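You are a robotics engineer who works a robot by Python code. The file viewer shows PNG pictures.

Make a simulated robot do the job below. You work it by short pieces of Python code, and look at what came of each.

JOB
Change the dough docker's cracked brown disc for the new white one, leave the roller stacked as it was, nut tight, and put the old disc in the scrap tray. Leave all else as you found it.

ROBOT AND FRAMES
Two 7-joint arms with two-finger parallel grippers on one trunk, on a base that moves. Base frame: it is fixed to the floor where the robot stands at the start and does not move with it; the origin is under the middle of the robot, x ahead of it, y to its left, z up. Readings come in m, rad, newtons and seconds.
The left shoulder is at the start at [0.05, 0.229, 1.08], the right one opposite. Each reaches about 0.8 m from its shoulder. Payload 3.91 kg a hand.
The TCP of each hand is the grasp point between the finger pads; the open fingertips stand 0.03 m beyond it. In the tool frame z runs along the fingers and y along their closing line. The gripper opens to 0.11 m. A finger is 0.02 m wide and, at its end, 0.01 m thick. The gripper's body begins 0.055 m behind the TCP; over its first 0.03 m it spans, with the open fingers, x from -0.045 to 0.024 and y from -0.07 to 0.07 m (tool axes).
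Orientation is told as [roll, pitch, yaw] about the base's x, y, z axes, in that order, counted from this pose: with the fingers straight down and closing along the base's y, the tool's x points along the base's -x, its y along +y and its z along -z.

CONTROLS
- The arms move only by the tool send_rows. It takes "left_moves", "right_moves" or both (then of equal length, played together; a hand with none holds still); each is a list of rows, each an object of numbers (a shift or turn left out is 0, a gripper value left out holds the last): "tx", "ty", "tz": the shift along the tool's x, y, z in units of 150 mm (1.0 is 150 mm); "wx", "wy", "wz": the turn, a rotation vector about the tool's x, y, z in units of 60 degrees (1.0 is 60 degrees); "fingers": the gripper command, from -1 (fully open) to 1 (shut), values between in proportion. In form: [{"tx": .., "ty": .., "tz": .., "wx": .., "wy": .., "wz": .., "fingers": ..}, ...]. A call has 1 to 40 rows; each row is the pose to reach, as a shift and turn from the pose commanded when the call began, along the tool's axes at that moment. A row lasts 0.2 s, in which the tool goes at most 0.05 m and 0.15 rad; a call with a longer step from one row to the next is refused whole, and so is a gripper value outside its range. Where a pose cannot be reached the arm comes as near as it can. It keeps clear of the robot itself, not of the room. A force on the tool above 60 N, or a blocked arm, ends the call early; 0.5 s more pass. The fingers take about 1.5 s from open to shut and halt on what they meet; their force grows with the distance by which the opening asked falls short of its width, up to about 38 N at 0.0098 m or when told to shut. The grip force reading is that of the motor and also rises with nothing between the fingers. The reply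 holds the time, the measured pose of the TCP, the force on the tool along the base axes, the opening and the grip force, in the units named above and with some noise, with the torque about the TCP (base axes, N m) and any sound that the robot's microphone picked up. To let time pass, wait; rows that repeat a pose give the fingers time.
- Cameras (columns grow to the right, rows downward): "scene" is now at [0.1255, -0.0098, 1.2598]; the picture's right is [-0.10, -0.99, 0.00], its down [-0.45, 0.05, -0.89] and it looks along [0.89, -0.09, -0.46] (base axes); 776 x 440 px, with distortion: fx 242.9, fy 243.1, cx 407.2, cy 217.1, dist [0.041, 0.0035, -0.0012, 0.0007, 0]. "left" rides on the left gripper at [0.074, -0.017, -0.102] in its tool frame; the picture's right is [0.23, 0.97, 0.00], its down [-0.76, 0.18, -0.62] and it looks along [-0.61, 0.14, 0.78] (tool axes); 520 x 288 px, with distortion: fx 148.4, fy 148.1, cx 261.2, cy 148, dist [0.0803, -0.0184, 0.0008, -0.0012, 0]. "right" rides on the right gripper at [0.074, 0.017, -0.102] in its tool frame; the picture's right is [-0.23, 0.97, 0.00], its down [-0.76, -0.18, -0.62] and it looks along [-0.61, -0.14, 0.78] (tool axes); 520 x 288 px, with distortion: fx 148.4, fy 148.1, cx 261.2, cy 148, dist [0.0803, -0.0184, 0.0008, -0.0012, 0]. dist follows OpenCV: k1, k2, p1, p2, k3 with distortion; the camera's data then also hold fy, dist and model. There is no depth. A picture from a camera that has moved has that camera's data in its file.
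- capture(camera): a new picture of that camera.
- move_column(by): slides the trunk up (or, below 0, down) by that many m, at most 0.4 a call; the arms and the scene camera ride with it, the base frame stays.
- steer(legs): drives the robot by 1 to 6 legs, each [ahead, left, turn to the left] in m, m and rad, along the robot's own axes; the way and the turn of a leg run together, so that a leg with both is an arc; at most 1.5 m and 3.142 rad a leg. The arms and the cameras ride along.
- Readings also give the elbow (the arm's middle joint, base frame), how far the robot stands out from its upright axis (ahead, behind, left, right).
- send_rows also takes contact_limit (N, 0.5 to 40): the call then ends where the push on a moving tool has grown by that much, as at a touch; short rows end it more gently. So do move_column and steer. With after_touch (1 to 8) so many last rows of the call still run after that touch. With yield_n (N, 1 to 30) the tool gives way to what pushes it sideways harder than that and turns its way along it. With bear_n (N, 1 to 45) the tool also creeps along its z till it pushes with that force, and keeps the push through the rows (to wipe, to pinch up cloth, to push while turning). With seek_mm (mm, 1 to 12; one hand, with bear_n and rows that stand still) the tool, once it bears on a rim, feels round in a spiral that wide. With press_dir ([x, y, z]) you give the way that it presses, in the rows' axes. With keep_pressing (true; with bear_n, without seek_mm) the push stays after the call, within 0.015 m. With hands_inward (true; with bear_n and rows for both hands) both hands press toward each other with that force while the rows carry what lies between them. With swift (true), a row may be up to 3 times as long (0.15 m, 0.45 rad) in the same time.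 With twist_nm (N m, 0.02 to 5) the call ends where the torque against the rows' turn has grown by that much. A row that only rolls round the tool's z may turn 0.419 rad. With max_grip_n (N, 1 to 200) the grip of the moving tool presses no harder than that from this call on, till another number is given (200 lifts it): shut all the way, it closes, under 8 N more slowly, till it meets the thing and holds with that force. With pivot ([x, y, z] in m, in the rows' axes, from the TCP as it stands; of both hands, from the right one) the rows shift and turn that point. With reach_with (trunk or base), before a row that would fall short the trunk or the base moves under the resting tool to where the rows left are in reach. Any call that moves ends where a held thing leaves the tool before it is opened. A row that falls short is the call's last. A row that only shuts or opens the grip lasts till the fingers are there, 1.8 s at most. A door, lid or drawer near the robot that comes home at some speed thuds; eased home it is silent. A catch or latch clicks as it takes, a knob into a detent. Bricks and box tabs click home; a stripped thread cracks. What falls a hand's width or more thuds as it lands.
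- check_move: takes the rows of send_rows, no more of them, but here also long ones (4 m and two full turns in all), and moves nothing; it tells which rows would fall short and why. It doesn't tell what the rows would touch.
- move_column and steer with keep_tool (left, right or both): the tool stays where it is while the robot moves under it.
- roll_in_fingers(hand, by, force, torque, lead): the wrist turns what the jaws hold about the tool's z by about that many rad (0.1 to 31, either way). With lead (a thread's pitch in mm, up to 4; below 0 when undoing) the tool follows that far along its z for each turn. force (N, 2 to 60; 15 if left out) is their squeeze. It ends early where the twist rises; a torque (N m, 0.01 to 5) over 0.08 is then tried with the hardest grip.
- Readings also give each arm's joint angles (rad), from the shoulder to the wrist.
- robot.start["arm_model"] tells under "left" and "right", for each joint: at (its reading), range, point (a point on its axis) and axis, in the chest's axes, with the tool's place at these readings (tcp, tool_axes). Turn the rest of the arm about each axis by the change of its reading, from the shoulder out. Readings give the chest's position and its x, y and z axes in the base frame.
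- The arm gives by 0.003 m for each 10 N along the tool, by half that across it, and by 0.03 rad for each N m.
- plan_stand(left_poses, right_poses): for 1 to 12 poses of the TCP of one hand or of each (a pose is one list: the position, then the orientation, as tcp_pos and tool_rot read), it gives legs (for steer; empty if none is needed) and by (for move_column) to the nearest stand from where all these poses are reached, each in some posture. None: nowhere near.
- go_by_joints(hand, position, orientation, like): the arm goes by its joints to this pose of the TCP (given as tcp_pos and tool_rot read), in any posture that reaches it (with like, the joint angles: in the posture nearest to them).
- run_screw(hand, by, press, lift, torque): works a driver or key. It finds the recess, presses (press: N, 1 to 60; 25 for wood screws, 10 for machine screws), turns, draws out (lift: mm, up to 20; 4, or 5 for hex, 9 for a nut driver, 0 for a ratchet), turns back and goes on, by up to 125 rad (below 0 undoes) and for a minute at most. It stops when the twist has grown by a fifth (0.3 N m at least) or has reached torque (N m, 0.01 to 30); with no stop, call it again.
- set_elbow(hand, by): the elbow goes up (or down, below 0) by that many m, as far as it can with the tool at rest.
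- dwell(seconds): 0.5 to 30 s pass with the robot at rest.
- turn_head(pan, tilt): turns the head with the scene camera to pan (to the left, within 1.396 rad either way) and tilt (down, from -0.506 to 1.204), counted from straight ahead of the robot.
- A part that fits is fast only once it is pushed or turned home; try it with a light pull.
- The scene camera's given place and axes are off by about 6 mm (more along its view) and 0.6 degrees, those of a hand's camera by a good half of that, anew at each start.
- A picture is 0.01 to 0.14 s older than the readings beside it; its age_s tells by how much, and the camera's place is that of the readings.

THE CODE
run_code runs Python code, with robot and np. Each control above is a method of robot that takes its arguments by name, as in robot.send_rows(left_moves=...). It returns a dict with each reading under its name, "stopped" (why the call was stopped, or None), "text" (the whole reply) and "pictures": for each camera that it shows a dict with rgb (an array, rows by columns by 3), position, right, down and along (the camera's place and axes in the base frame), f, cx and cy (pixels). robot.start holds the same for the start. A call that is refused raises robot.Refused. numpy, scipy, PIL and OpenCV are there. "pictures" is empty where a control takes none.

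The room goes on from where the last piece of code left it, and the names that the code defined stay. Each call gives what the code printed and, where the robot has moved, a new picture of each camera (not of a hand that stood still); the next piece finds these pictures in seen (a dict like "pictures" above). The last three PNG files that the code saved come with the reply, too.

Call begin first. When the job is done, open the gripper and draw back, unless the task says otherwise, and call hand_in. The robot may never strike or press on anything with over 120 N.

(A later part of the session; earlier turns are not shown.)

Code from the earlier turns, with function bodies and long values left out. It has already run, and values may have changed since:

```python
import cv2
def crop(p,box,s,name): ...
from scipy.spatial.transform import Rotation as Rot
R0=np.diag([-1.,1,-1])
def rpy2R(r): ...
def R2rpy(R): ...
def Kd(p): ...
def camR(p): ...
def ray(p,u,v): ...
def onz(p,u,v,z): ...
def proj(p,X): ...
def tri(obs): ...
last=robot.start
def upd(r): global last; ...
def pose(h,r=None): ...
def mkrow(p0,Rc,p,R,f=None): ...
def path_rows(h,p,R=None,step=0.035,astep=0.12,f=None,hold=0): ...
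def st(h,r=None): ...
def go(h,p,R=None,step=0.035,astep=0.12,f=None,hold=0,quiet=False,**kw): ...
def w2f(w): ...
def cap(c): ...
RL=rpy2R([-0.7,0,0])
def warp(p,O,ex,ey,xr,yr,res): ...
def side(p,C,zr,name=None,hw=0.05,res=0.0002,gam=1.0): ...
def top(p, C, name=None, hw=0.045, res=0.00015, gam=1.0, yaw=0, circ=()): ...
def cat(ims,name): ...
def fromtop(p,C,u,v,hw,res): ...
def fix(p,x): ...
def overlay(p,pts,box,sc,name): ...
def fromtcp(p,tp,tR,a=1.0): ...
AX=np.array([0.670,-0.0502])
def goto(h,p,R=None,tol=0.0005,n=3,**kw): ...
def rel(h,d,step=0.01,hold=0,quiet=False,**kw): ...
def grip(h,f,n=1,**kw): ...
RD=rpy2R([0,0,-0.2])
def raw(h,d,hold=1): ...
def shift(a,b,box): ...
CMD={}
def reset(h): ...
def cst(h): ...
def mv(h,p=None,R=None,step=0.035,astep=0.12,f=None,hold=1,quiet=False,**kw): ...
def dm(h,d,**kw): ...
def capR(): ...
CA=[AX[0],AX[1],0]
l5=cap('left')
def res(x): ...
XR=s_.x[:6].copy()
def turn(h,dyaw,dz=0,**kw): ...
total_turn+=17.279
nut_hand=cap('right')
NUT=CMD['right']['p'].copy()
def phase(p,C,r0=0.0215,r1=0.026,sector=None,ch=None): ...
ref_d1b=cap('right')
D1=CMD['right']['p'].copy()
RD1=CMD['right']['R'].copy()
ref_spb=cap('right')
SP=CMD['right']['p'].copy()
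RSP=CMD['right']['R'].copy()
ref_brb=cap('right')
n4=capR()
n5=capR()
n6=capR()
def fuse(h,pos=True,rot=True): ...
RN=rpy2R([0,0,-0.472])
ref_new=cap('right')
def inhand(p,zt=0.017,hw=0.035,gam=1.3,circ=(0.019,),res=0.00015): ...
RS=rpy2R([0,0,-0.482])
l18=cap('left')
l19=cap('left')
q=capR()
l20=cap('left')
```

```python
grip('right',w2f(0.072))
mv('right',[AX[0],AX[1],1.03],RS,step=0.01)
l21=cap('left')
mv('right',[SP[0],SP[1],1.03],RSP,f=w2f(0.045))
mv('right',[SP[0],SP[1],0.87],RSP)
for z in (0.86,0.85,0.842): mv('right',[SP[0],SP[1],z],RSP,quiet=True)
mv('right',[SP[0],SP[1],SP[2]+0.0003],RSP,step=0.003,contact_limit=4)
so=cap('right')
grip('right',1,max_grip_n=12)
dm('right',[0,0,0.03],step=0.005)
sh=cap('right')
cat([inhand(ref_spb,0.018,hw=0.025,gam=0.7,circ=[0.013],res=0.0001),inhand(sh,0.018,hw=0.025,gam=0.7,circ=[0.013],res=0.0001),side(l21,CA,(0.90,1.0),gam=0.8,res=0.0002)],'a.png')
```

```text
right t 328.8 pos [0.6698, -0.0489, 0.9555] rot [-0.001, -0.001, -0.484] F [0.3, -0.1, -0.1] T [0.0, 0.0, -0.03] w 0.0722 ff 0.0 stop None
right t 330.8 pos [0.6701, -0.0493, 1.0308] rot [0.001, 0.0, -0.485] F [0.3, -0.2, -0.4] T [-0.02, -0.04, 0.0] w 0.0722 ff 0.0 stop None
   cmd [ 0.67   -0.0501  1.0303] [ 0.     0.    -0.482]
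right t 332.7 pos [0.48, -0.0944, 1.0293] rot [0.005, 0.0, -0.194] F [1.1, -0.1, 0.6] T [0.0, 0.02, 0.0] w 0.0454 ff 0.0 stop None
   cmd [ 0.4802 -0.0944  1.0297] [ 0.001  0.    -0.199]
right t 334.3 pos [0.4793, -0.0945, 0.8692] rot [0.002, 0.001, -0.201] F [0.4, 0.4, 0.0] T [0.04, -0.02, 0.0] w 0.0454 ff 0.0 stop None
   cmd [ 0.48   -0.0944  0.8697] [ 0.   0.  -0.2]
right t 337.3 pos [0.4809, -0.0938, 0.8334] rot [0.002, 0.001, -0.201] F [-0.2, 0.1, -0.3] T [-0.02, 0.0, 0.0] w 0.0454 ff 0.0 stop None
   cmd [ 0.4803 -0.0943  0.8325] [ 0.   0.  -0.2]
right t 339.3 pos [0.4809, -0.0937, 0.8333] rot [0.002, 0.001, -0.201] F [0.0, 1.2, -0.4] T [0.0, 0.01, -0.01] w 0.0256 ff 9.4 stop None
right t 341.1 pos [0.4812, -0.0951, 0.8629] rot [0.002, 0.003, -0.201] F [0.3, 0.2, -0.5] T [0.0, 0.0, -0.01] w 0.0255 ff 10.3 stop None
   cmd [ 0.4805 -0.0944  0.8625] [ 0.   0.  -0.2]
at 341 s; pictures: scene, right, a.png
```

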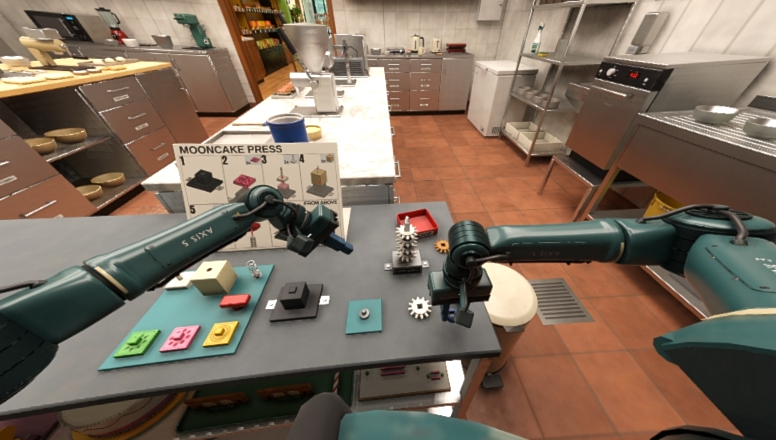

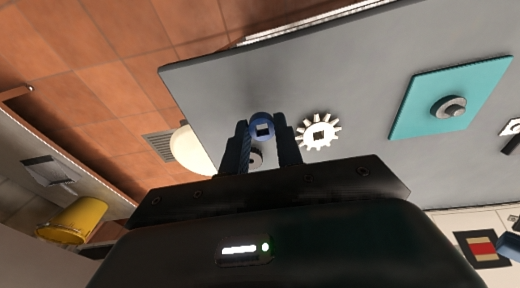

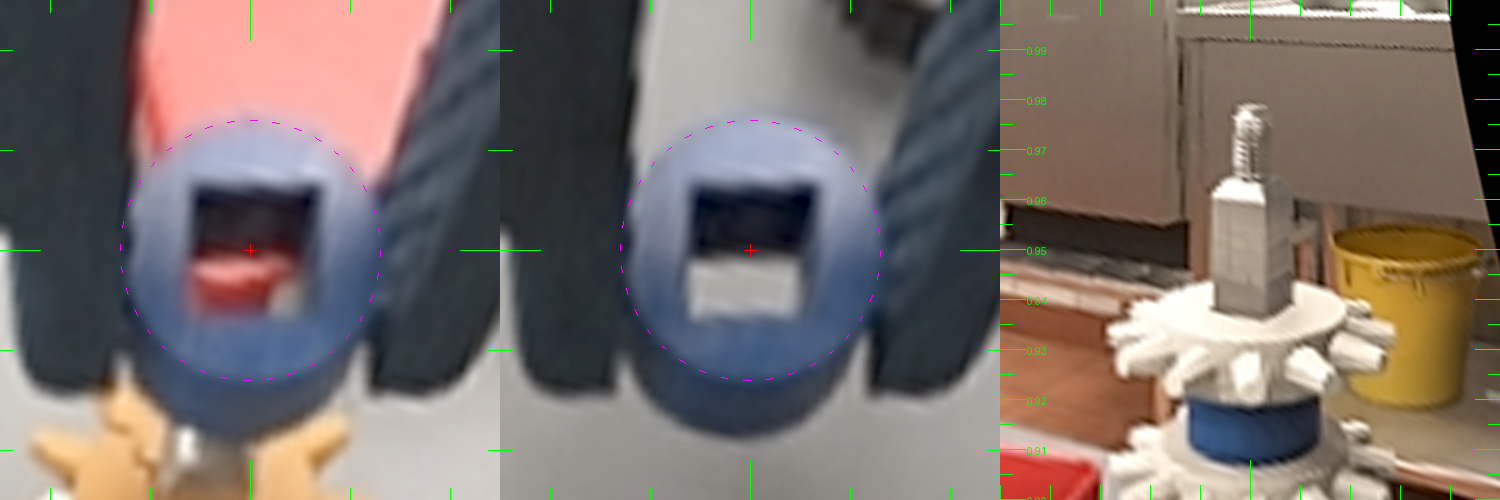

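```python
RS2=rpy2R([0,0,-0.21])
mv('right',[SP[0],SP[1],1.04],RS2)
mv('right',[AX[0],AX[1],1.04],RS2)
for z in (1.03,1.022,1.016,1.012): mv('right',[AX[0],AX[1],z],RS2,quiet=True)
l22=cap('left')
mv('right',[AX[0],AX[1],0.996],RS2,step=0.002,contact_limit=4)
if not last['stopped']: mv('right',[AX[0],AX[1],0.982],RS2,step=0.001,contact_limit=5)
if not last['stopped']: mv('right',[AX[0],AX[1],0.963],RS2,step=0.002,contact_limit=5,hold=0)
l23=cap('left')
cat([side(l22,CA,(0.90,1.01),gam=0.8,res=0.0002),side(l23,CA,(0.90,1.01),gam=0.8,res=0.0002)],'a.png')
```

```text
right t 342.8 pos [0.4808, -0.0929, 1.0413] rot [0.0, 0.0, -0.211] F [0.1, 0.3, -0.6] T [0.01, -0.03, 0.04] w 0.0255 ff 10.0 stop None
   cmd [ 0.4804 -0.0941  1.0403] [ 0.    0.   -0.21]
right t 344.5 pos [0.669, -0.0506, 1.0395] rot [0.0, 0.001, -0.211] F [-0.1, 0.2, -0.2] T [0.0, -0.01, 0.03] w 0.0255 ff 9.9 stop None
   cmd [ 0.6697 -0.0503  1.0399] [ 0.    0.   -0.21]
right t 348.9 pos [0.671, -0.0503, 0.9965] rot [0.0, 0.0, -0.211] F [-0.5, -0.2, -0.2] T [0.01, 0.0, 0.0] w 0.0255 ff 10.0 stop None
   cmd [ 0.6701 -0.0502  0.9961] [ 0.    0.   -0.21]
right t 352.3 pos [0.6699, -0.0493, 0.9813] rot [0.0, 0.0, -0.211] F [1.0, -0.4, 0.5] T [0.0, -0.01, -0.02] w 0.0255 ff 9.7 stop None
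   cmd [ 0.67   -0.0501  0.9819] [ 0.    0.   -0.21]
right t 354.9 pos [0.6701, -0.0503, 0.9692] rot [0.0, 0.0, -0.211] F [-0.3, -0.3, -0.2] T [-0.05, 0.01, -0.04] w 0.0255 ff 9.9 stop stopped in row 10 (right hand): the force on the tool changed by as much as was asked; the commanded pose now lies on the row's line, as far along as the tool got
   cmd [ 0.67   -0.0502  0.9692] [ 0.    0.   -0.21]
at 355 s; pictures: scene, right, a.png
```

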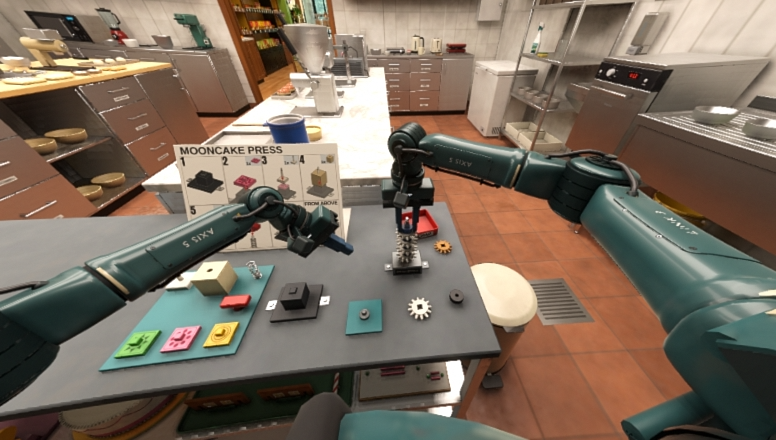

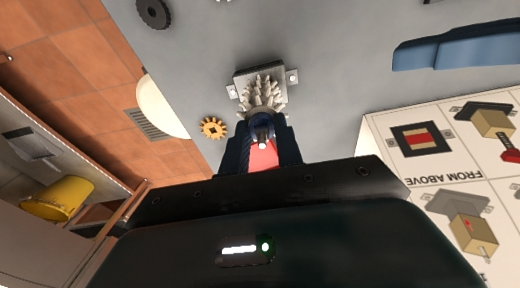

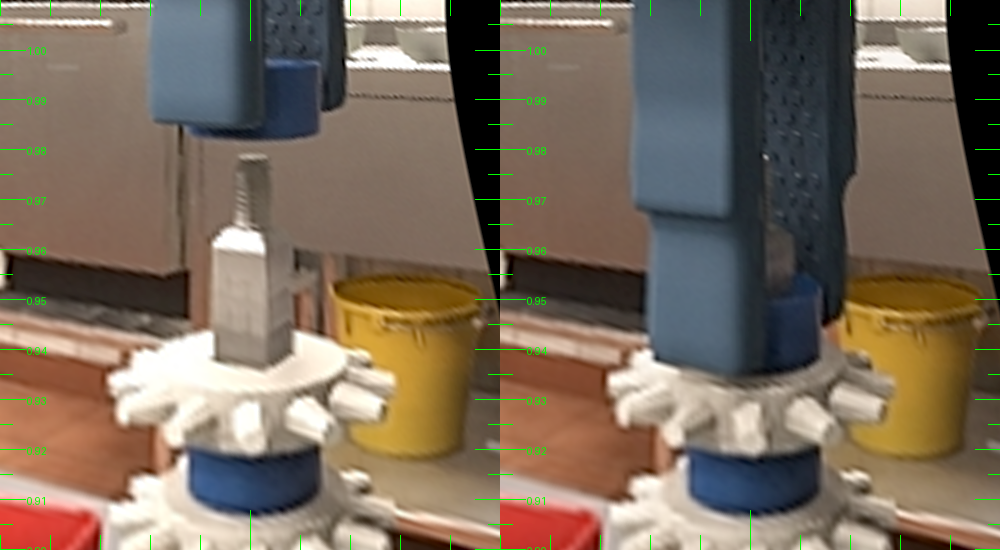

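```python
grip('right',w2f(0.045))
mv('right',[AX[0],AX[1],1.03],RS2,step=0.01)
l24=cap('left')
mv('right',[D1[0],D1[1],1.03],RD1,f=w2f(0.072))
mv('right',[D1[0],D1[1],0.87],RD1)
for z in (0.86,0.85,0.845): mv('right',[D1[0],D1[1],z],RD1,quiet=True)
mv('right',[D1[0],D1[1],D1[2]+0.0002],RD1,step=0.003,contact_limit=4)
grip('right',1,max_grip_n=12)
dm('right',[0,0,0.03],step=0.005)
dh=cap('right')
cat([inhand(ref_d1b,0.018),inhand(dh,0.018),side(l24,CA,(0.90,1.0),gam=0.8,res=0.0002)],'a.png')
```

```text
right t 355.4 pos [0.6701, -0.0502, 0.9691] rot [0.0, 0.001, -0.211] F [-1.0, -0.4, -0.2] T [-0.01, -0.04, 0.0] w 0.0454 ff 0.1 stop None
right t 357.3 pos [0.6695, -0.0506, 1.0308] rot [0.0, 0.001, -0.211] F [0.3, 0.3, -0.3] T [-0.02, 0.0, 0.02] w 0.0454 ff 0.0 stop None
   cmd [ 0.6699 -0.0503  1.0303] [ 0.    0.   -0.21]
right t 358.8 pos [0.5346, -0.0402, 1.0292] rot [0.002, 0.005, -0.407] F [0.0, 0.7, 0.0] T [0.0, 0.02, -0.02] w 0.0723 ff 0.0 stop None
   cmd [ 0.5352 -0.04    1.0297] [ 0.     0.001 -0.407]
right t 360.3 pos [0.5342, -0.0397, 0.8679] rot [-0.002, 0.001, -0.406] F [0.0, 0.5, 0.5] T [-0.02, 0.0, 0.01] w 0.0723 ff 0.1 stop None
   cmd [ 0.5351 -0.0399  0.8694] [ 0.     0.    -0.407]
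right t 363.4 pos [0.5346, -0.0399, 0.831] rot [-0.002, 0.001, -0.406] F [0.2, 0.1, 0.9] T [-0.01, -0.02, -0.02] w 0.0723 ff 0.0 stop None
   cmd [ 0.5352 -0.04    0.8312] [ 0.     0.    -0.407]
right t 365.2 pos [0.535, -0.0399, 0.8315] rot [-0.002, 0.001, -0.406] F [-0.1, 0.0, 0.1] T [0.04, -0.01, -0.04] w 0.0546 ff 10.3 stop None
right t 367.0 pos [0.5346, -0.04, 0.861] rot [-0.002, 0.001, -0.406] F [-0.6, 0.8, -0.4] T [0.02, -0.02, -0.01] w 0.0546 ff 9.5 stop None
   cmd [ 0.5351 -0.04    0.8611] [ 0.     0.    -0.407]
at 367 s; pictures: scene, right, a.png
```

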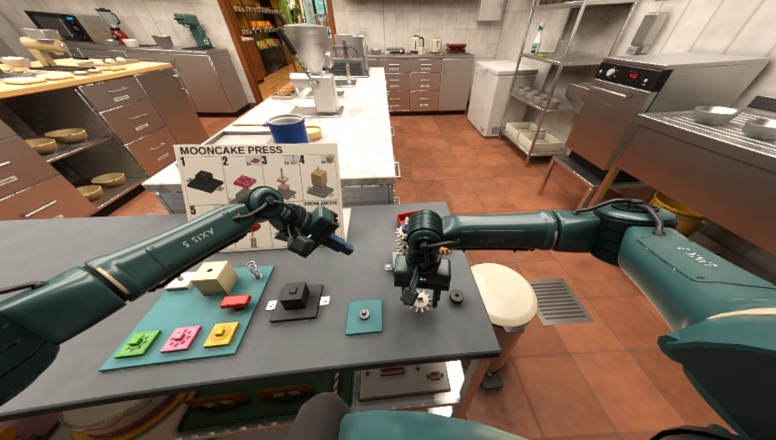

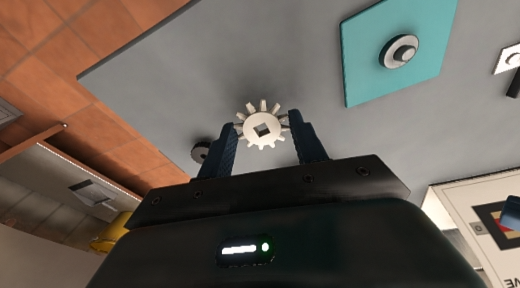

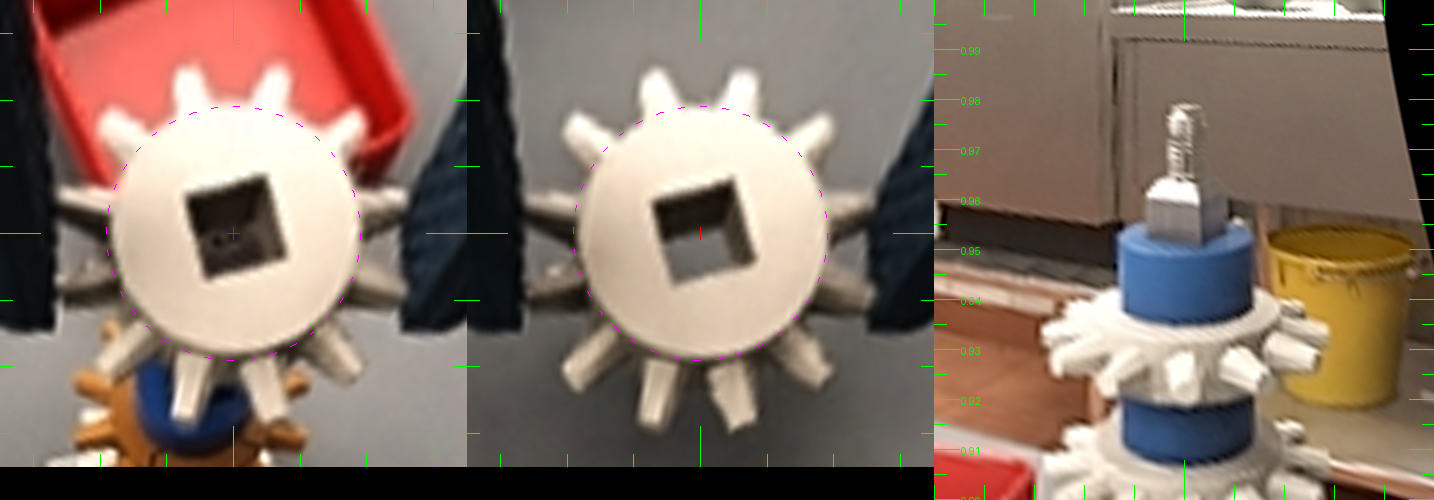

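```python
mv('right',[D1[0],D1[1],1.04],RS)
T=[AX[0]-0.0003,AX[1]]
mv('right',[*T,1.04],RS)
for z in (1.03,1.022,1.016,1.012): mv('right',[*T,z],RS,quiet=True)
l25=cap('left')
mv('right',[*T,0.995],RS,step=0.002,contact_limit=4)
if not last['stopped']: mv('right',[*T,0.975],RS,step=0.001,contact_limit=5,hold=0)
l26=cap('left')
cat([side(l25,CA,(0.90,1.01),gam=0.8,res=0.0002),side(l26,CA,(0.90,1.01),gam=0.8,res=0.0002)],'a.png')
```

```text
right t 368.6 pos [0.5358, -0.0403, 1.0417] rot [-0.001, 0.002, -0.478] F [-0.4, -0.4, -0.7] T [-0.02, 0.0, 0.0] w 0.0546 ff 9.8 stop None
   cmd [ 0.5354 -0.04    1.0404] [-0.     0.    -0.481]
right t 369.9 pos [0.6691, -0.0509, 1.0388] rot [-0.002, 0.004, -0.476] F [-0.5, 0.0, -0.2] T [0.03, 0.01, -0.01] w 0.0546 ff 10.1 stop None
   cmd [ 0.6696 -0.0504  1.0397] [ 0.     0.    -0.482]
right t 374.9 pos [0.6695, -0.0515, 0.9949] rot [-0.002, 0.002, -0.478] F [0.2, 0.1, -0.6] T [-0.04, -0.02, 0.03] w 0.0546 ff 9.4 stop None
   cmd [ 0.6697 -0.0504  0.995 ] [ 0.     0.    -0.482]
right t 379.2 pos [0.6708, -0.0502, 0.9799] rot [-0.002, 0.002, -0.478] F [-0.5, -0.4, 1.2] T [-0.01, -0.03, 0.0] w 0.0546 ff 9.6 stop stopped in row 19 (right hand): the force on the tool changed by as much as was asked; the commanded pose now lies on the row's line, as far along as the tool got
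   cmd [ 0.6697 -0.0502  0.9799] [ 0.     0.    -0.482]
at 379 s; pictures: scene, right, a.png
```

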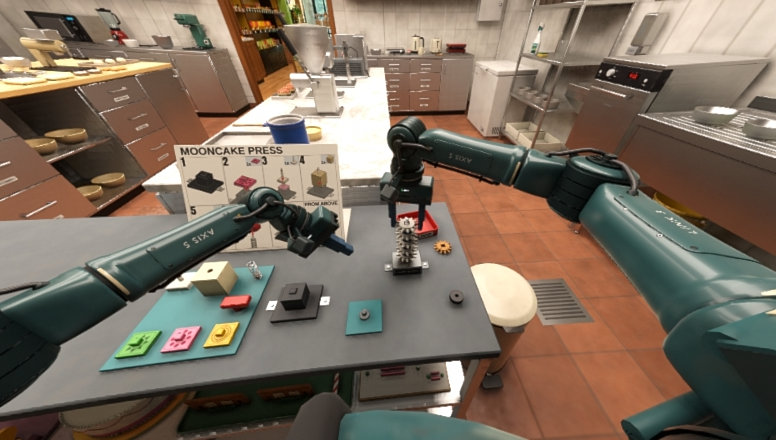

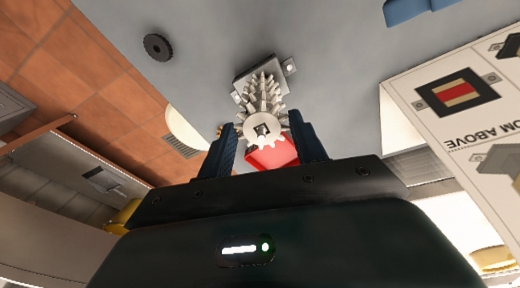

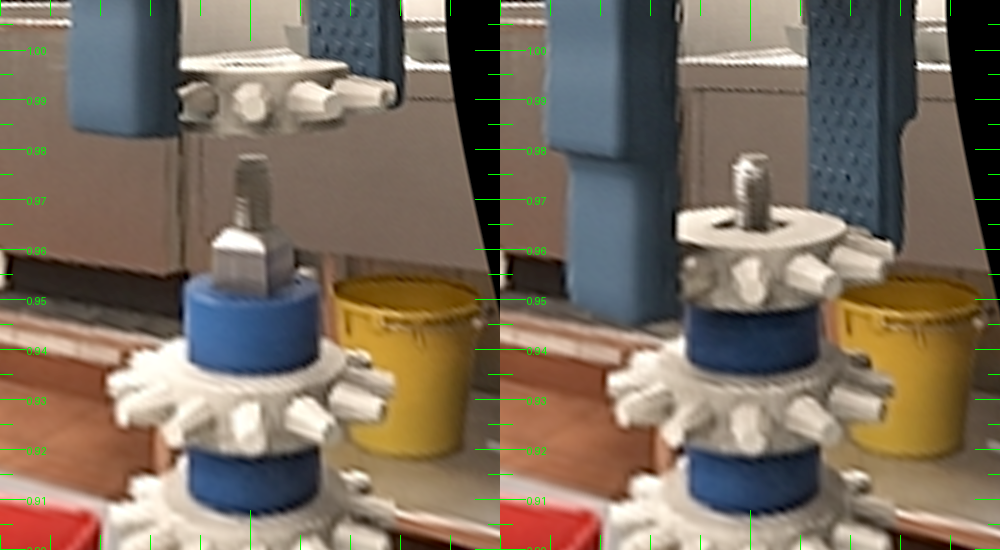

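```python
grip('right',w2f(0.072))
mv('right',[AX[0],AX[1],1.03],RS,step=0.01)
l27=cap('left')
mv('right',[NUT[0],NUT[1],1.03],RD,f=w2f(0.055))
mv('right',[NUT[0],NUT[1],0.87],RD)
for z in (0.865,0.86,0.855): mv('right',[NUT[0],NUT[1],z],RD,quiet=True)
mv('right',[NUT[0],NUT[1],NUT[2]+0.0003],RD,step=0.003,contact_limit=4)
grip('right',1,max_grip_n=18)
dm('right',[0,0,0.03],step=0.005)
nh=cap('right')
cat([inhand(nut_hand,0.014,hw=0.025,gam=0.7,circ=[0.0165],res=0.0001),inhand(nh,0.014,hw=0.025,gam=0.7,circ=[0.0165],res=0.0001),side(l27,CA,(0.90,1.0),gam=0.8,res=0.0002)],'a.png')
```

```text
right t 379.7 pos [0.6703, -0.0498, 0.9794] rot [-0.002, 0.002, -0.478] F [0.0, -0.1, -0.8] T [0.0, -0.04, 0.0] w 0.0725 ff 0.1 stop None
right t 381.3 pos [0.6704, -0.0502, 1.0286] rot [-0.002, 0.002, -0.478] F [-0.7, -0.2, -0.1] T [0.0, -0.02, 0.01] w 0.0725 ff 0.0 stop None
   cmd [ 0.6701 -0.0502  1.0295] [ 0.     0.    -0.482]
right t 383.5 pos [0.5348, -0.1354, 1.0296] rot [-0.004, 0.002, -0.203] F [-0.5, 0.8, -0.9] T [-0.01, 0.0, 0.01] w 0.0594 ff 0.1 stop None
   cmd [ 0.5349 -0.1354  1.0299] [-0.001  0.    -0.201]
right t 385.4 pos [0.537, -0.1375, 0.8726] rot [-0.001, -0.001, -0.201] F [0.9, -0.3, -0.5] T [0.03, 0.01, 0.0] w 0.0572 ff 0.1 stop None
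   cmd [ 0.5354 -0.1359  0.8708] [ 0.   0.  -0.2]
right t 389.9 pos [0.5346, -0.1341, 0.8329] rot [-0.002, 0.001, -0.201] F [-0.6, -0.8, 0.4] T [-0.03, 0.01, -0.02] w 0.0556 ff 0.1 stop None
   cmd [ 0.5348 -0.1352  0.8328] [ 0.   0.  -0.2]
right t 392.0 pos [0.5345, -0.1342, 0.8325] rot [-0.002, 0.001, -0.201] F [0.5, 0.4, -0.5] T [0.01, -0.01, 0.01] w 0.032 ff 18.6 stop None
right t 393.9 pos [0.5329, -0.1344, 0.8622] rot [-0.002, 0.001, -0.201] F [-0.1, 0.0, -0.7] T [0.0, 0.01, -0.05] w 0.0316 ff 18.3 stop None
   cmd [ 0.5346 -0.1351  0.8627] [ 0.   0.  -0.2]
at 394 s; pictures: scene, right, a.png
```

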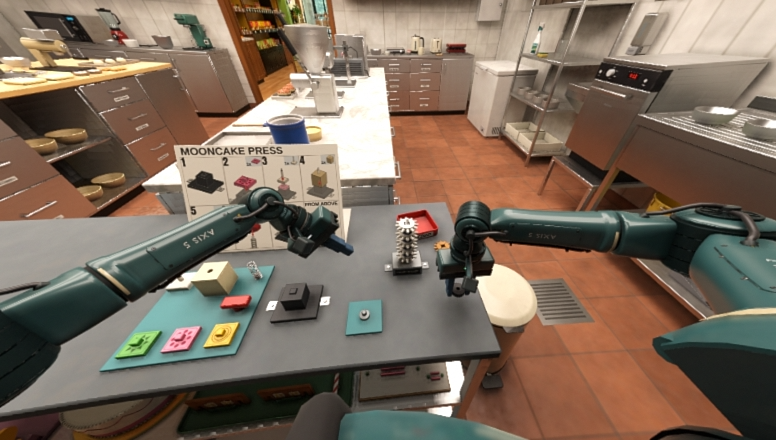

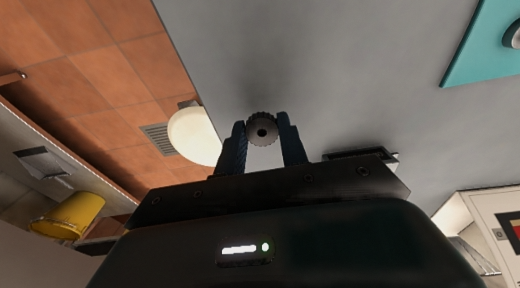

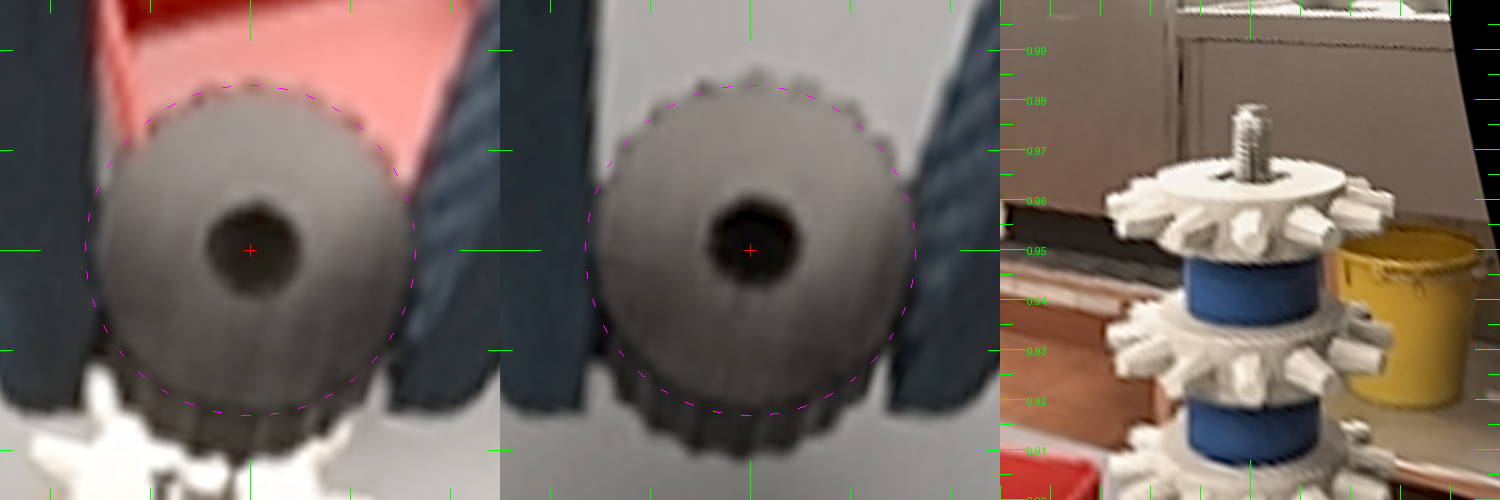

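```python
RT=rpy2R([0,0,0.3])
mv('right',[NUT[0],NUT[1],1.045],RD)
T=AX-0.0005*np.array([np.cos(0.3),np.sin(0.3)])
mv('right',[*T,1.045],RT)
for z in (1.035,1.025,1.018,1.013): mv('right',[*T,z],RT,quiet=True)
l28=cap('left')
mv('right',[*T,0.992],RT,step=0.001,contact_limit=3.5,hold=0)
l29=cap('left'); q=capR()
cat([side(l28,CA,(0.92,1.01),gam=0.8,res=0.0002),side(l29,CA,(0.92,1.01),gam=0.8,res=0.0002),top(q,[*AX,0.984],hw=0.03,gam=0.8,circ=[0.0165])],'a.png')
```

```text
right t 395.5 pos [0.5327, -0.1351, 1.0446] rot [-0.002, 0.001, -0.201] F [-0.2, -0.5, -0.4] T [0.0, -0.03, -0.01] w 0.0316 ff 18.6 stop None
   cmd [ 0.5344 -0.1353  1.0449] [ 0.   0.  -0.2]
right t 397.1 pos [0.6706, -0.0509, 1.0436] rot [-0.002, 0.001, 0.3] F [-0.3, -0.3, -0.5] T [0.01, 0.0, -0.01] w 0.0316 ff 18.8 stop None
   cmd [ 0.6698 -0.0505  1.0446] [-0.   0.   0.3]
right t 403.7 pos [0.6691, -0.0499, 0.9985] rot [0.001, 0.002, 0.296] F [0.1, 0.9, -0.1] T [0.05, 0.01, 0.04] w 0.0316 ff 18.7 stop stopped in row 19 (right hand): the force on the tool changed by as much as was asked; the commanded pose now lies on the row's line, as far along as the tool got
   cmd [ 0.6695 -0.0503  0.9985] [0.  0.  0.3]
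at 404 s; pictures: scene, right, a.png
```

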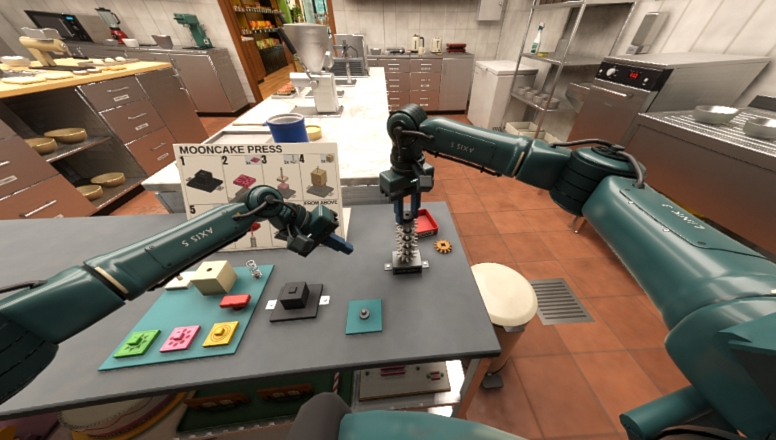

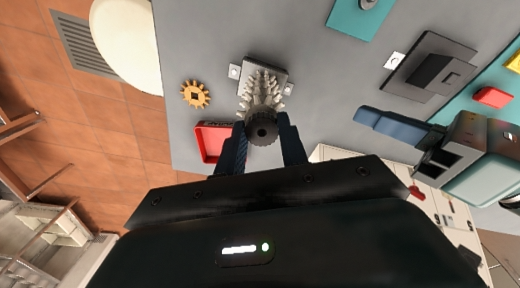

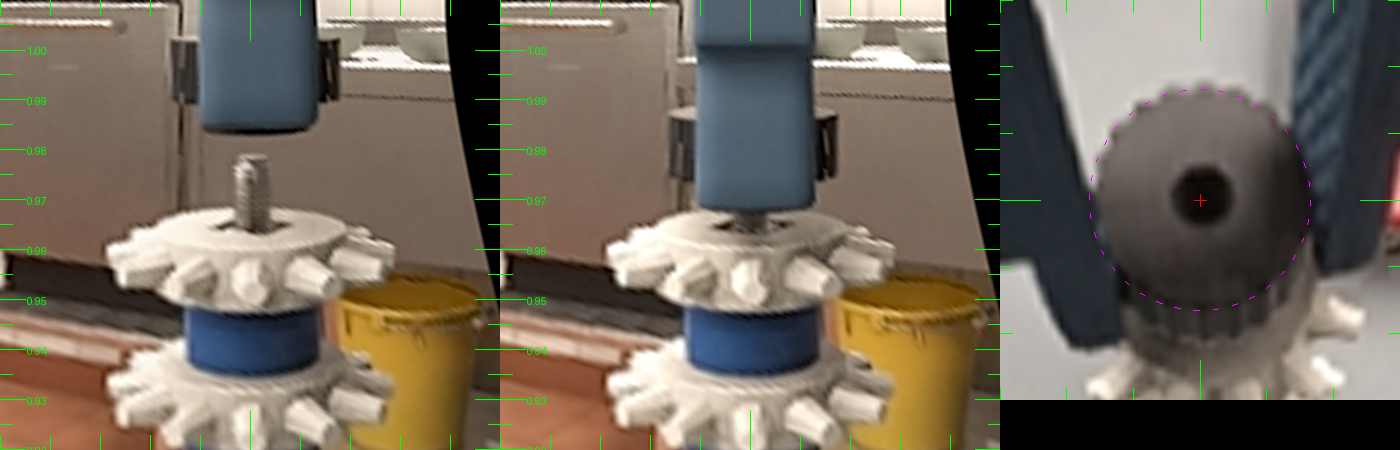

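```python
screwed=0
dm('right',[0,0,-0.0008],quiet=True,hold=2); st('right')
for i in range(4):
    mv('right',[AX[0],AX[1],CMD['right']['p'][2]-0.9/6.283*0.00125],Rot.from_rotvec([0,0,-0.9]).as_matrix()@CMD['right']['R'],quiet=True,hold=2,twist_nm=0.2); st('right')
    if last['stopped']: break
    screwed+=0.9
z0=CMD['right']['p'][2]
dm('right',[0,0,0.002],quiet=True,hold=3); st('right'); print(last.get('right_mean force'))
mv('right',[AX[0],AX[1],z0+0.0005],hold=3); print(last.get('right_mean force'))
```

```text
right t 404.3 pos [0.6691, -0.0499, 0.9985] rot [0.001, 0.002, 0.296] F [1.2, -0.7, 2.8] T [0.02, 0.02, 0.01] w 0.0316 ff 18.7 stop None
right t 406.4 pos [0.6691, -0.0496, 0.9983] rot [0.003, 0.002, -0.602] F [-0.1, 1.9, 3.4] T [-0.02, 0.05, 0.07] w 0.0316 ff 18.6 stop None
right t 408.5 pos [0.6694, -0.0494, 0.9982] rot [0.002, 0.001, -1.502] F [-0.7, 2.5, 2.3] T [-0.05, 0.01, 0.03] w 0.0316 ff 18.2 stop None
right t 410.6 pos [0.6701, -0.049, 0.998] rot [0.001, 0.003, -2.397] F [1.4, 2.7, 2.0] T [-0.08, 0.03, 0.03] w 0.0316 ff 18.3 stop None
right t 412.7 pos [0.6702, -0.0494, 0.9978] rot [-0.001, 0.004, 2.979] F [2.2, 3.5, 2.4] T [0.01, 0.06, 0.0] w 0.0316 ff 18.8 stop None
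right t 413.6 pos [0.6702, -0.0494, 0.9978] rot [-0.001, 0.002, 2.979] F [2.2, 3.3, 1.3] T [0.03, -0.01, 0.06] w 0.0316 ff 18.6 stop None
[1.9, 3.47, 1.28]
right t 414.5 pos [0.6702, -0.0494, 0.9978] rot [-0.001, 0.004, 2.979] F [1.4, 2.8, 3.9] T [-0.03, 0.04, 0.02] w 0.0316 ff 18.5 stop None
   cmd [ 0.67   -0.0502  0.9978] [1.000e-03 0.000e+00 2.983e+00]
[1.76, 3.22, 2.45]
at 415 s; pictures: scene, right
```

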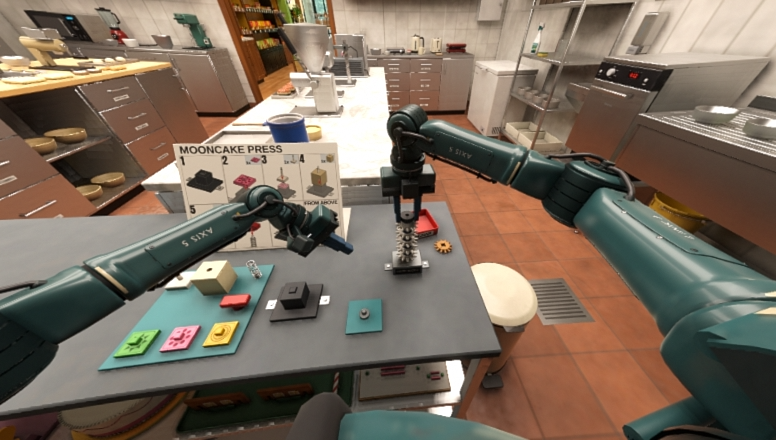

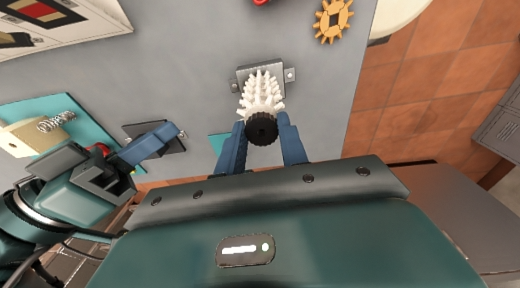

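```python
grip('right',w2f(0.046))
mv('right',[AX[0],AX[1],0.9985],rpy2R([0,0,-1.5]))
mv('right',[AX[0],AX[1],0.9985],rpy2R([0,0,-1.3]))
l30=cap('left')
r=upd(robot.roll_in_fingers(hand='right',by=28,force=15,lead=1.25)); st('right'); print(r['text'].split('head pan')[1])
l31=cap('left')
cat([side(l5,CA,(0.92,1.01),gam=0.8,res=0.00018,hw=0.04),side(l30,CA,(0.92,1.01),gam=0.8,res=0.00018,hw=0.04),side(l31,CA,(0.92,1.01),gam=0.8,res=0.00018,hw=0.04)],'a.png')
```

```text
right t 415.9 pos [0.6702, -0.0495, 0.9977] rot [0.001, 0.002, 2.979] F [0.4, -0.3, 0.1] T [0.01, 0.03, 0.01] w 0.0458 ff 0.0 stop None
right t 419.6 pos [0.6709, -0.0508, 0.999] rot [-0.001, 0.002, -1.502] F [0.4, 0.1, 0.7] T [0.0, 0.0, -0.01] w 0.0458 ff 0.0 stop None
   cmd [ 0.6702 -0.0503  0.9987] [-0.000e+00  1.000e-03 -1.501e+00]
right t 420.4 pos [0.6708, -0.0508, 0.9988] rot [-0.001, 0.001, -1.293] F [-0.8, 0.1, 0.1] T [-0.03, 0.01, 0.0] w 0.0458 ff 0.0 stop None
   cmd [ 0.67   -0.0502  0.9985] [-0.     0.    -1.298]
right t 482.4 pos [0.6695, -0.05, 0.994] rot [0.001, -0.006, 1.309] F [0.0, -0.2, 0.3] T [0.03, 0.01, -0.01] w 0.0505 ff 0.1 stop None
, tilt: [-0.298, 0.679]
fingers rolled: 19.373
strokes: 7
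at 482 s; pictures: scene, right, a.png
```

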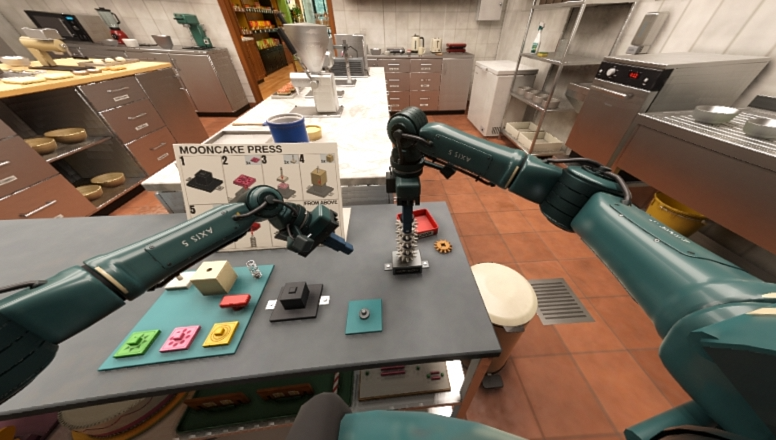

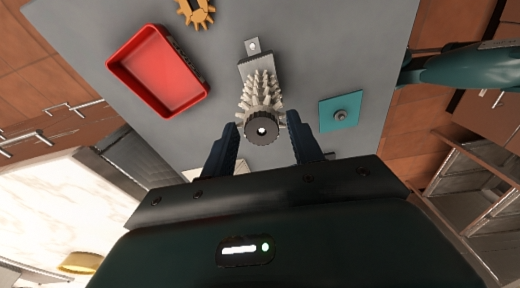

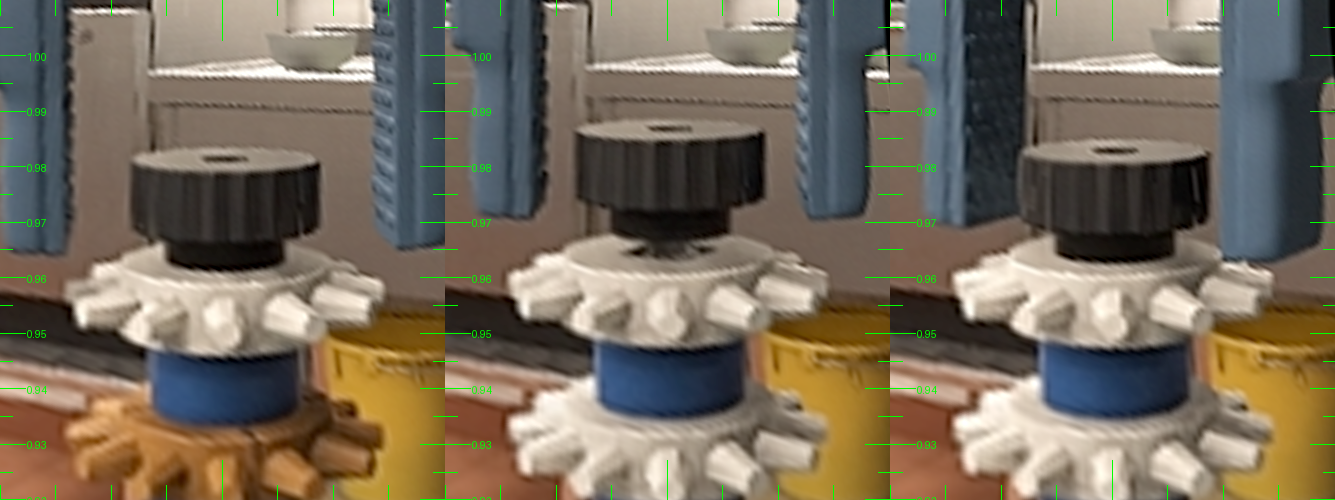

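```python
screwed+=19.373
print(last['right_joint angles'])
reset('right')
for yw in (2.8,-2.0,-0.8,0.2): mv('right',[AX[0],AX[1],0.9950],rpy2R([0,0,yw]),quiet=True)
st('right');cst('right');print(last['right_joint angles'])
grip('right',1,max_grip_n=200)
for i in range(22):
    turn('right',-0.15,dz=-0.15/6.283*0.00125,quiet=True,hold=2,twist_nm=0.15)
    print(i,last['right_tool_rot'][2],last['right_ft_torque'][2],last['right_contact_force'],last['stopped'])
    screwed+=0.15
    if last['stopped'] or abs(last['right_ft_torque'][2])>0.16: break
print(screwed,total_turn)
```

```text
[1.37, 0.501, -1.218, 1.374, -1.796, 1.778, 2.651]
right t 493.2 pos [0.67, -0.05, 0.9952] rot [0.003, 0.0, 0.203] F [-0.5, 0.9, -0.2] T [-0.01, -0.01, -0.02] w 0.0505 ff 0.0 stop None
   cmd [ 0.67   -0.0502  0.995 ] [0.001 0.    0.201]
[1.492, 0.529, -1.414, 1.375, -1.656, 1.67, -2.508]
right t 493.9 pos [0.67, -0.0502, 0.9953] rot [0.003, 0.0, 0.203] F [0.0, -0.5, 0.9] T [0.02, -0.01, 0.04] w 0.033 ff 38.5 stop None
0 0.051 0.04 [-4.3, -3.3, -0.1] None
1 -0.092 0.04 [-2.2, 0.7, 0.3] None
2 -0.246 0.04 [-3.5, -0.7, 0.7] None
3 -0.396 0.0 [-0.9, 1.0, -1.8] None
4 -0.548 0.03 [-0.5, -0.1, -2.9] None
5 -0.693 0.07 [-1.8, 0.2, -3.0] None
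6 -0.847 0.05 [-0.6, 0.3, -0.5] None
7 -0.991 0.08 [-1.1, 0.2, -2.9] None
8 -1.145 0.06 [-0.9, 1.0, -2.5] None
9 -1.295 0.09 [2.8, 1.7, -0.4] None
10 -1.442 0.15 [-0.2, 1.1, -2.2] None
11 -1.591 0.1 [-0.5, 1.2, -3.0] None
12 -1.741 0.16 [2.3, -0.1, -0.6] None
13 -1.892 0.14 [2.4, -0.8, -1.9] None
14 -2.042 0.19 [3.1, -0.2, -1.4] None
25.22299999999998 25.312
at 509 s; pictures: scene, right
```

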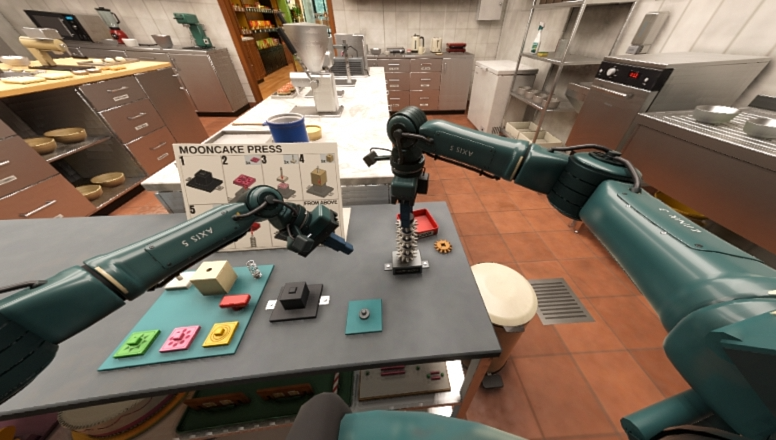

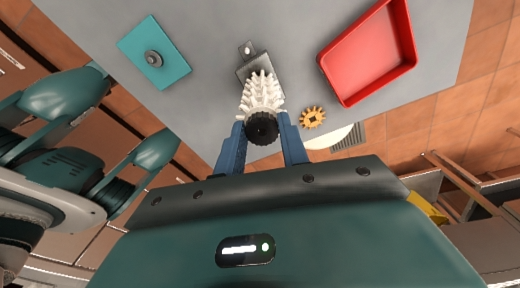

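```python
def tq(n=4):
    v=[]
    for i in range(n):
        upd(robot.dwell(seconds=0.5)); v.append(last['right_ft_torque'][2])
    return np.mean(v)
print(tq())
for i in range(10):
    r=turn('right',-0.08,dz=-0.08/6.283*0.00125,quiet=True,hold=1,twist_nm=0.12)
    t=tq(3); screwed+=0.08
    print(i,last['right_tool_rot'][2],round(t,3),last['right_contact_force'],r['stopped'])
    if r['stopped'] or t>0.28: break
print(screwed,last['right_joint angles'])
```

```text
0.165
0 -2.123 0.153 [3.3, -0.9, -2.4] None
1 -2.204 0.153 [3.1, -0.2, -1.9] None
2 -2.279 0.187 [2.6, -0.6, -1.9] None
3 -2.359 0.173 [3.3, -1.1, -1.6] None
4 -2.444 0.12 [0.6, -3.0, -2.6] None
5 -2.521 0.107 [0.5, 0.7, -0.5] None
6 -2.599 0.023 [0.1, -0.3, 0.5] stopped in row 2 (right hand): the torque grew by the amount asked; the commanded pose is now the measured one
25.78299999999997 [1.442, 0.52, -1.33, 1.377, -1.717, 1.717, 0.291]
at 526 s; pictures: scene, right
```

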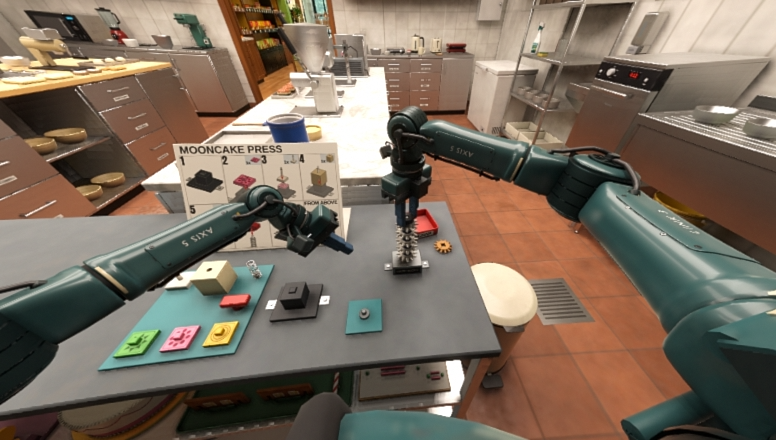

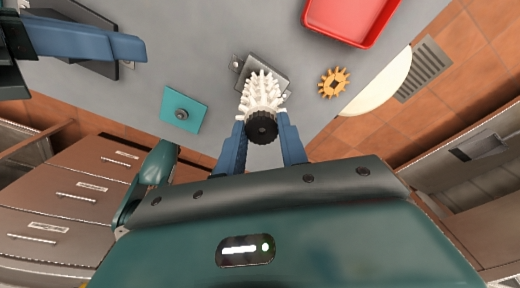

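```python
print(r['text'])
for i in range(6):
    r=turn('right',-0.01,quiet=True,hold=1)
    t0_=r['right_ft_torque'][2]; t=tq(3)
    print(i,last['right_tool_rot'][2],t0_,round(t,3),last['right_contact_force'],last['right_gripper_width'],r['stopped'],r['text'].split('head pan')[1][24:])
    if t>0.28: break
l32=cap('left')
cat([side(l5,CA,(0.89,1.0),gam=0.8,res=0.00015,hw=0.04),side(l32,CA,(0.89,1.0),gam=0.8,res=0.00015,hw=0.04)],'a.png')
```

```text
time: 524.0
left_tcp_pos: [0.6803, 0.1105, 0.9203]
left_tool_rot: [-0.702, 0.001, -0.002]
left_contact_force: [0.8, -0.2, 0.8]
left_ft_torque: [0.0, 0.0, 0.0]
left_gripper_width: 0.0
left_finger_force: 29.3
left_joint angles: [1.236, 0.377, -1.356, 1.201, -1.346, 1.065, -2.499]
left_elbow: [0.4603, 0.4333, 1.0792]
right_tcp_pos: [0.6697, -0.0494, 0.9948]
right_tool_rot: [0.002, 0.003, -2.601]
right_contact_force: [-0.9, 0.8, -0.4]
right_ft_torque: [-0.06, -0.01, 0.01]
right_gripper_width: 0.0316
right_finger_force: 38.2
right_joint angles: [1.44, 0.52, -1.33, 1.377, -1.719, 1.717, 0.293]
right_elbow: [0.4541, -0.2569, 1.143]
right joints allow a turn about the tool's z of: [2.793, -3.316]
trunk travel left (down, up): [-0.394, 0.109]
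robot x, y, heading: [0.1253, 0.1097, 0.003]
stands out: [0.639, 0.295, 0.394, 0.436]
chest position: [0.1264, 0.1093, 1.1737]
chest axes: [[1.0, 0.0, 0.0], [0.0, 1.0, 0.0], [0.0, 0.0, 1.0]]
head pan, tilt: [-0.298, 0.679]
stopped in row 2 (right hand): the torque grew by the amount asked; the commanded pose is now the measured one
0 -2.607 0.15 0.117 [1.1, 1.4, 0.2] 0.0311 None 
1 -2.617 0.14 0.133 [0.8, -0.4, 3.0] 0.0311 None 
2 -2.624 0.19 0.12 [0.4, -0.6, 3.0] 0.0311 None 
3 -2.636 0.21 0.137 [0.7, -0.4, 1.9] 0.0311 None 
4 -2.652 0.22 0.133 [1.3, -0.7, 2.9] 0.0311 None 
5 -2.656 0.16 0.14 [0.8, 0.4, 2.6] 0.0311 None
at 538 s; pictures: scene, right, a.png
```

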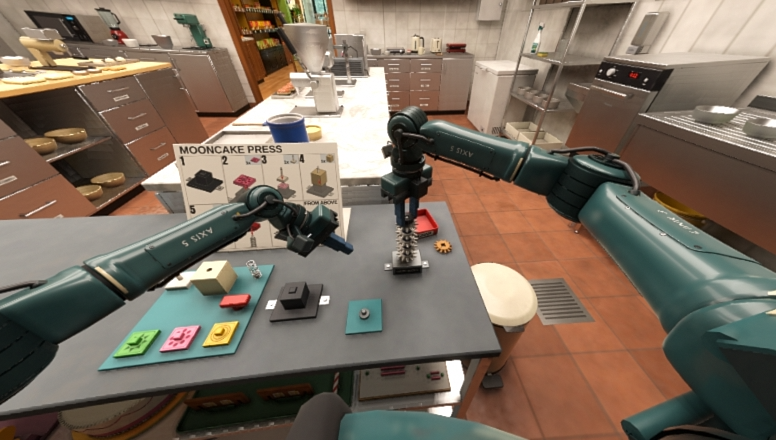

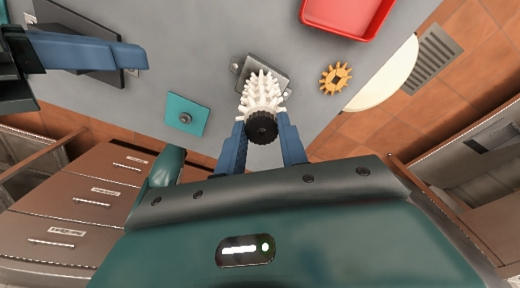

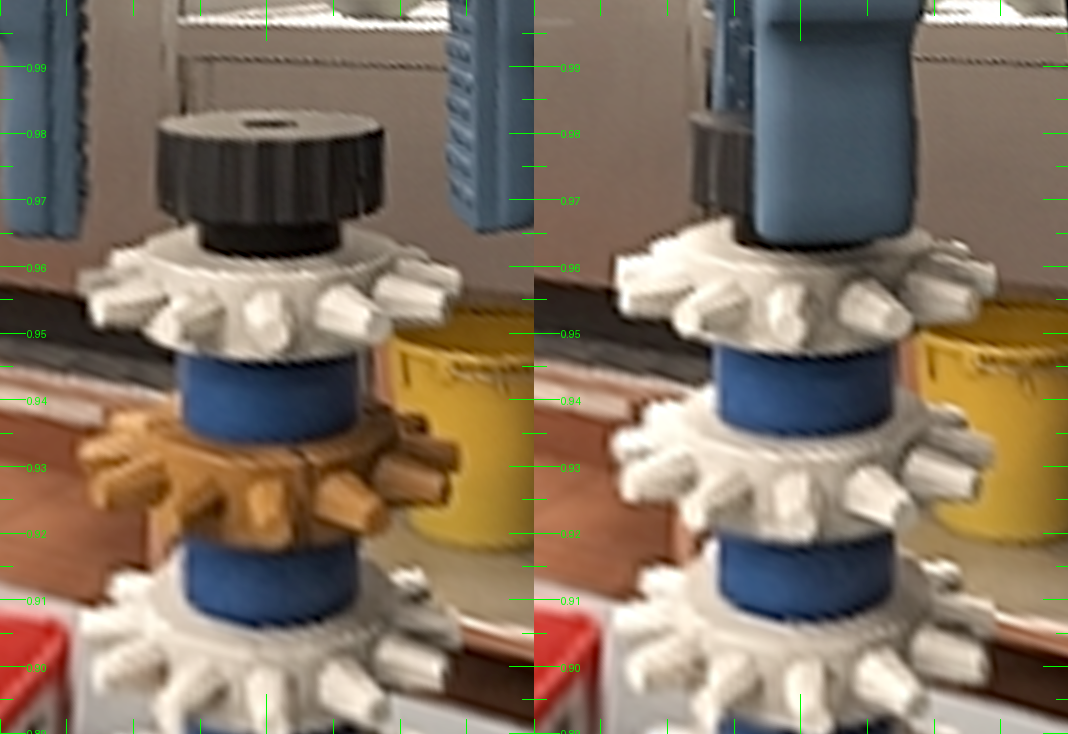

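```python
ka=cap('right'); Ra=CMD['right']['R'].copy()
ts=[]
for i in range(3):
    r=turn('right',-0.05,quiet=True,hold=0); ts.append((r['right_ft_torque'][2],r['right_gripper_width'],r['text'].split('head pan')[1][24:])); screwed+=0.05
    if r['right_ft_torque'][2]>0.35: break
print(ts)
kb=cap('right')
def ribs(p):
    q=fix(fromtcp(p,np.array([0,0,0.]),R0,1.0),XR)
    th=np.radians(np.arange(120,240,0.5)); zz=np.linspace(-0.027,-0.019,6)
    W=np.stack([0.0165*np.cos(th)[None]+0*zz[:,None],0.0165*np.sin(th)[None]+0*zz[:,None],zz[:,None]+0*th[None]],-1)
    uv=proj(q,W.reshape(-1,3)).astype(np.float32).reshape(6,-1,2)
    return cv2.remap(p['rgb'].astype(np.float32).mean(2),uv[...,0],uv[...,1],cv2.INTER_CUBIC).mean(0)
cat([inhand(ka,0.016,hw=0.028,gam=0.55,circ=[],res=0.0001),inhand(kb,0.016,hw=0.028,gam=0.55,circ=[],res=0.0001)],'a.png')
```

```text
[(0.29, 0.0311, ''), (0.24, 0.0311, ''), (0.27, 0.0311, '')]
at 540 s; pictures: scene, right, a.png
```

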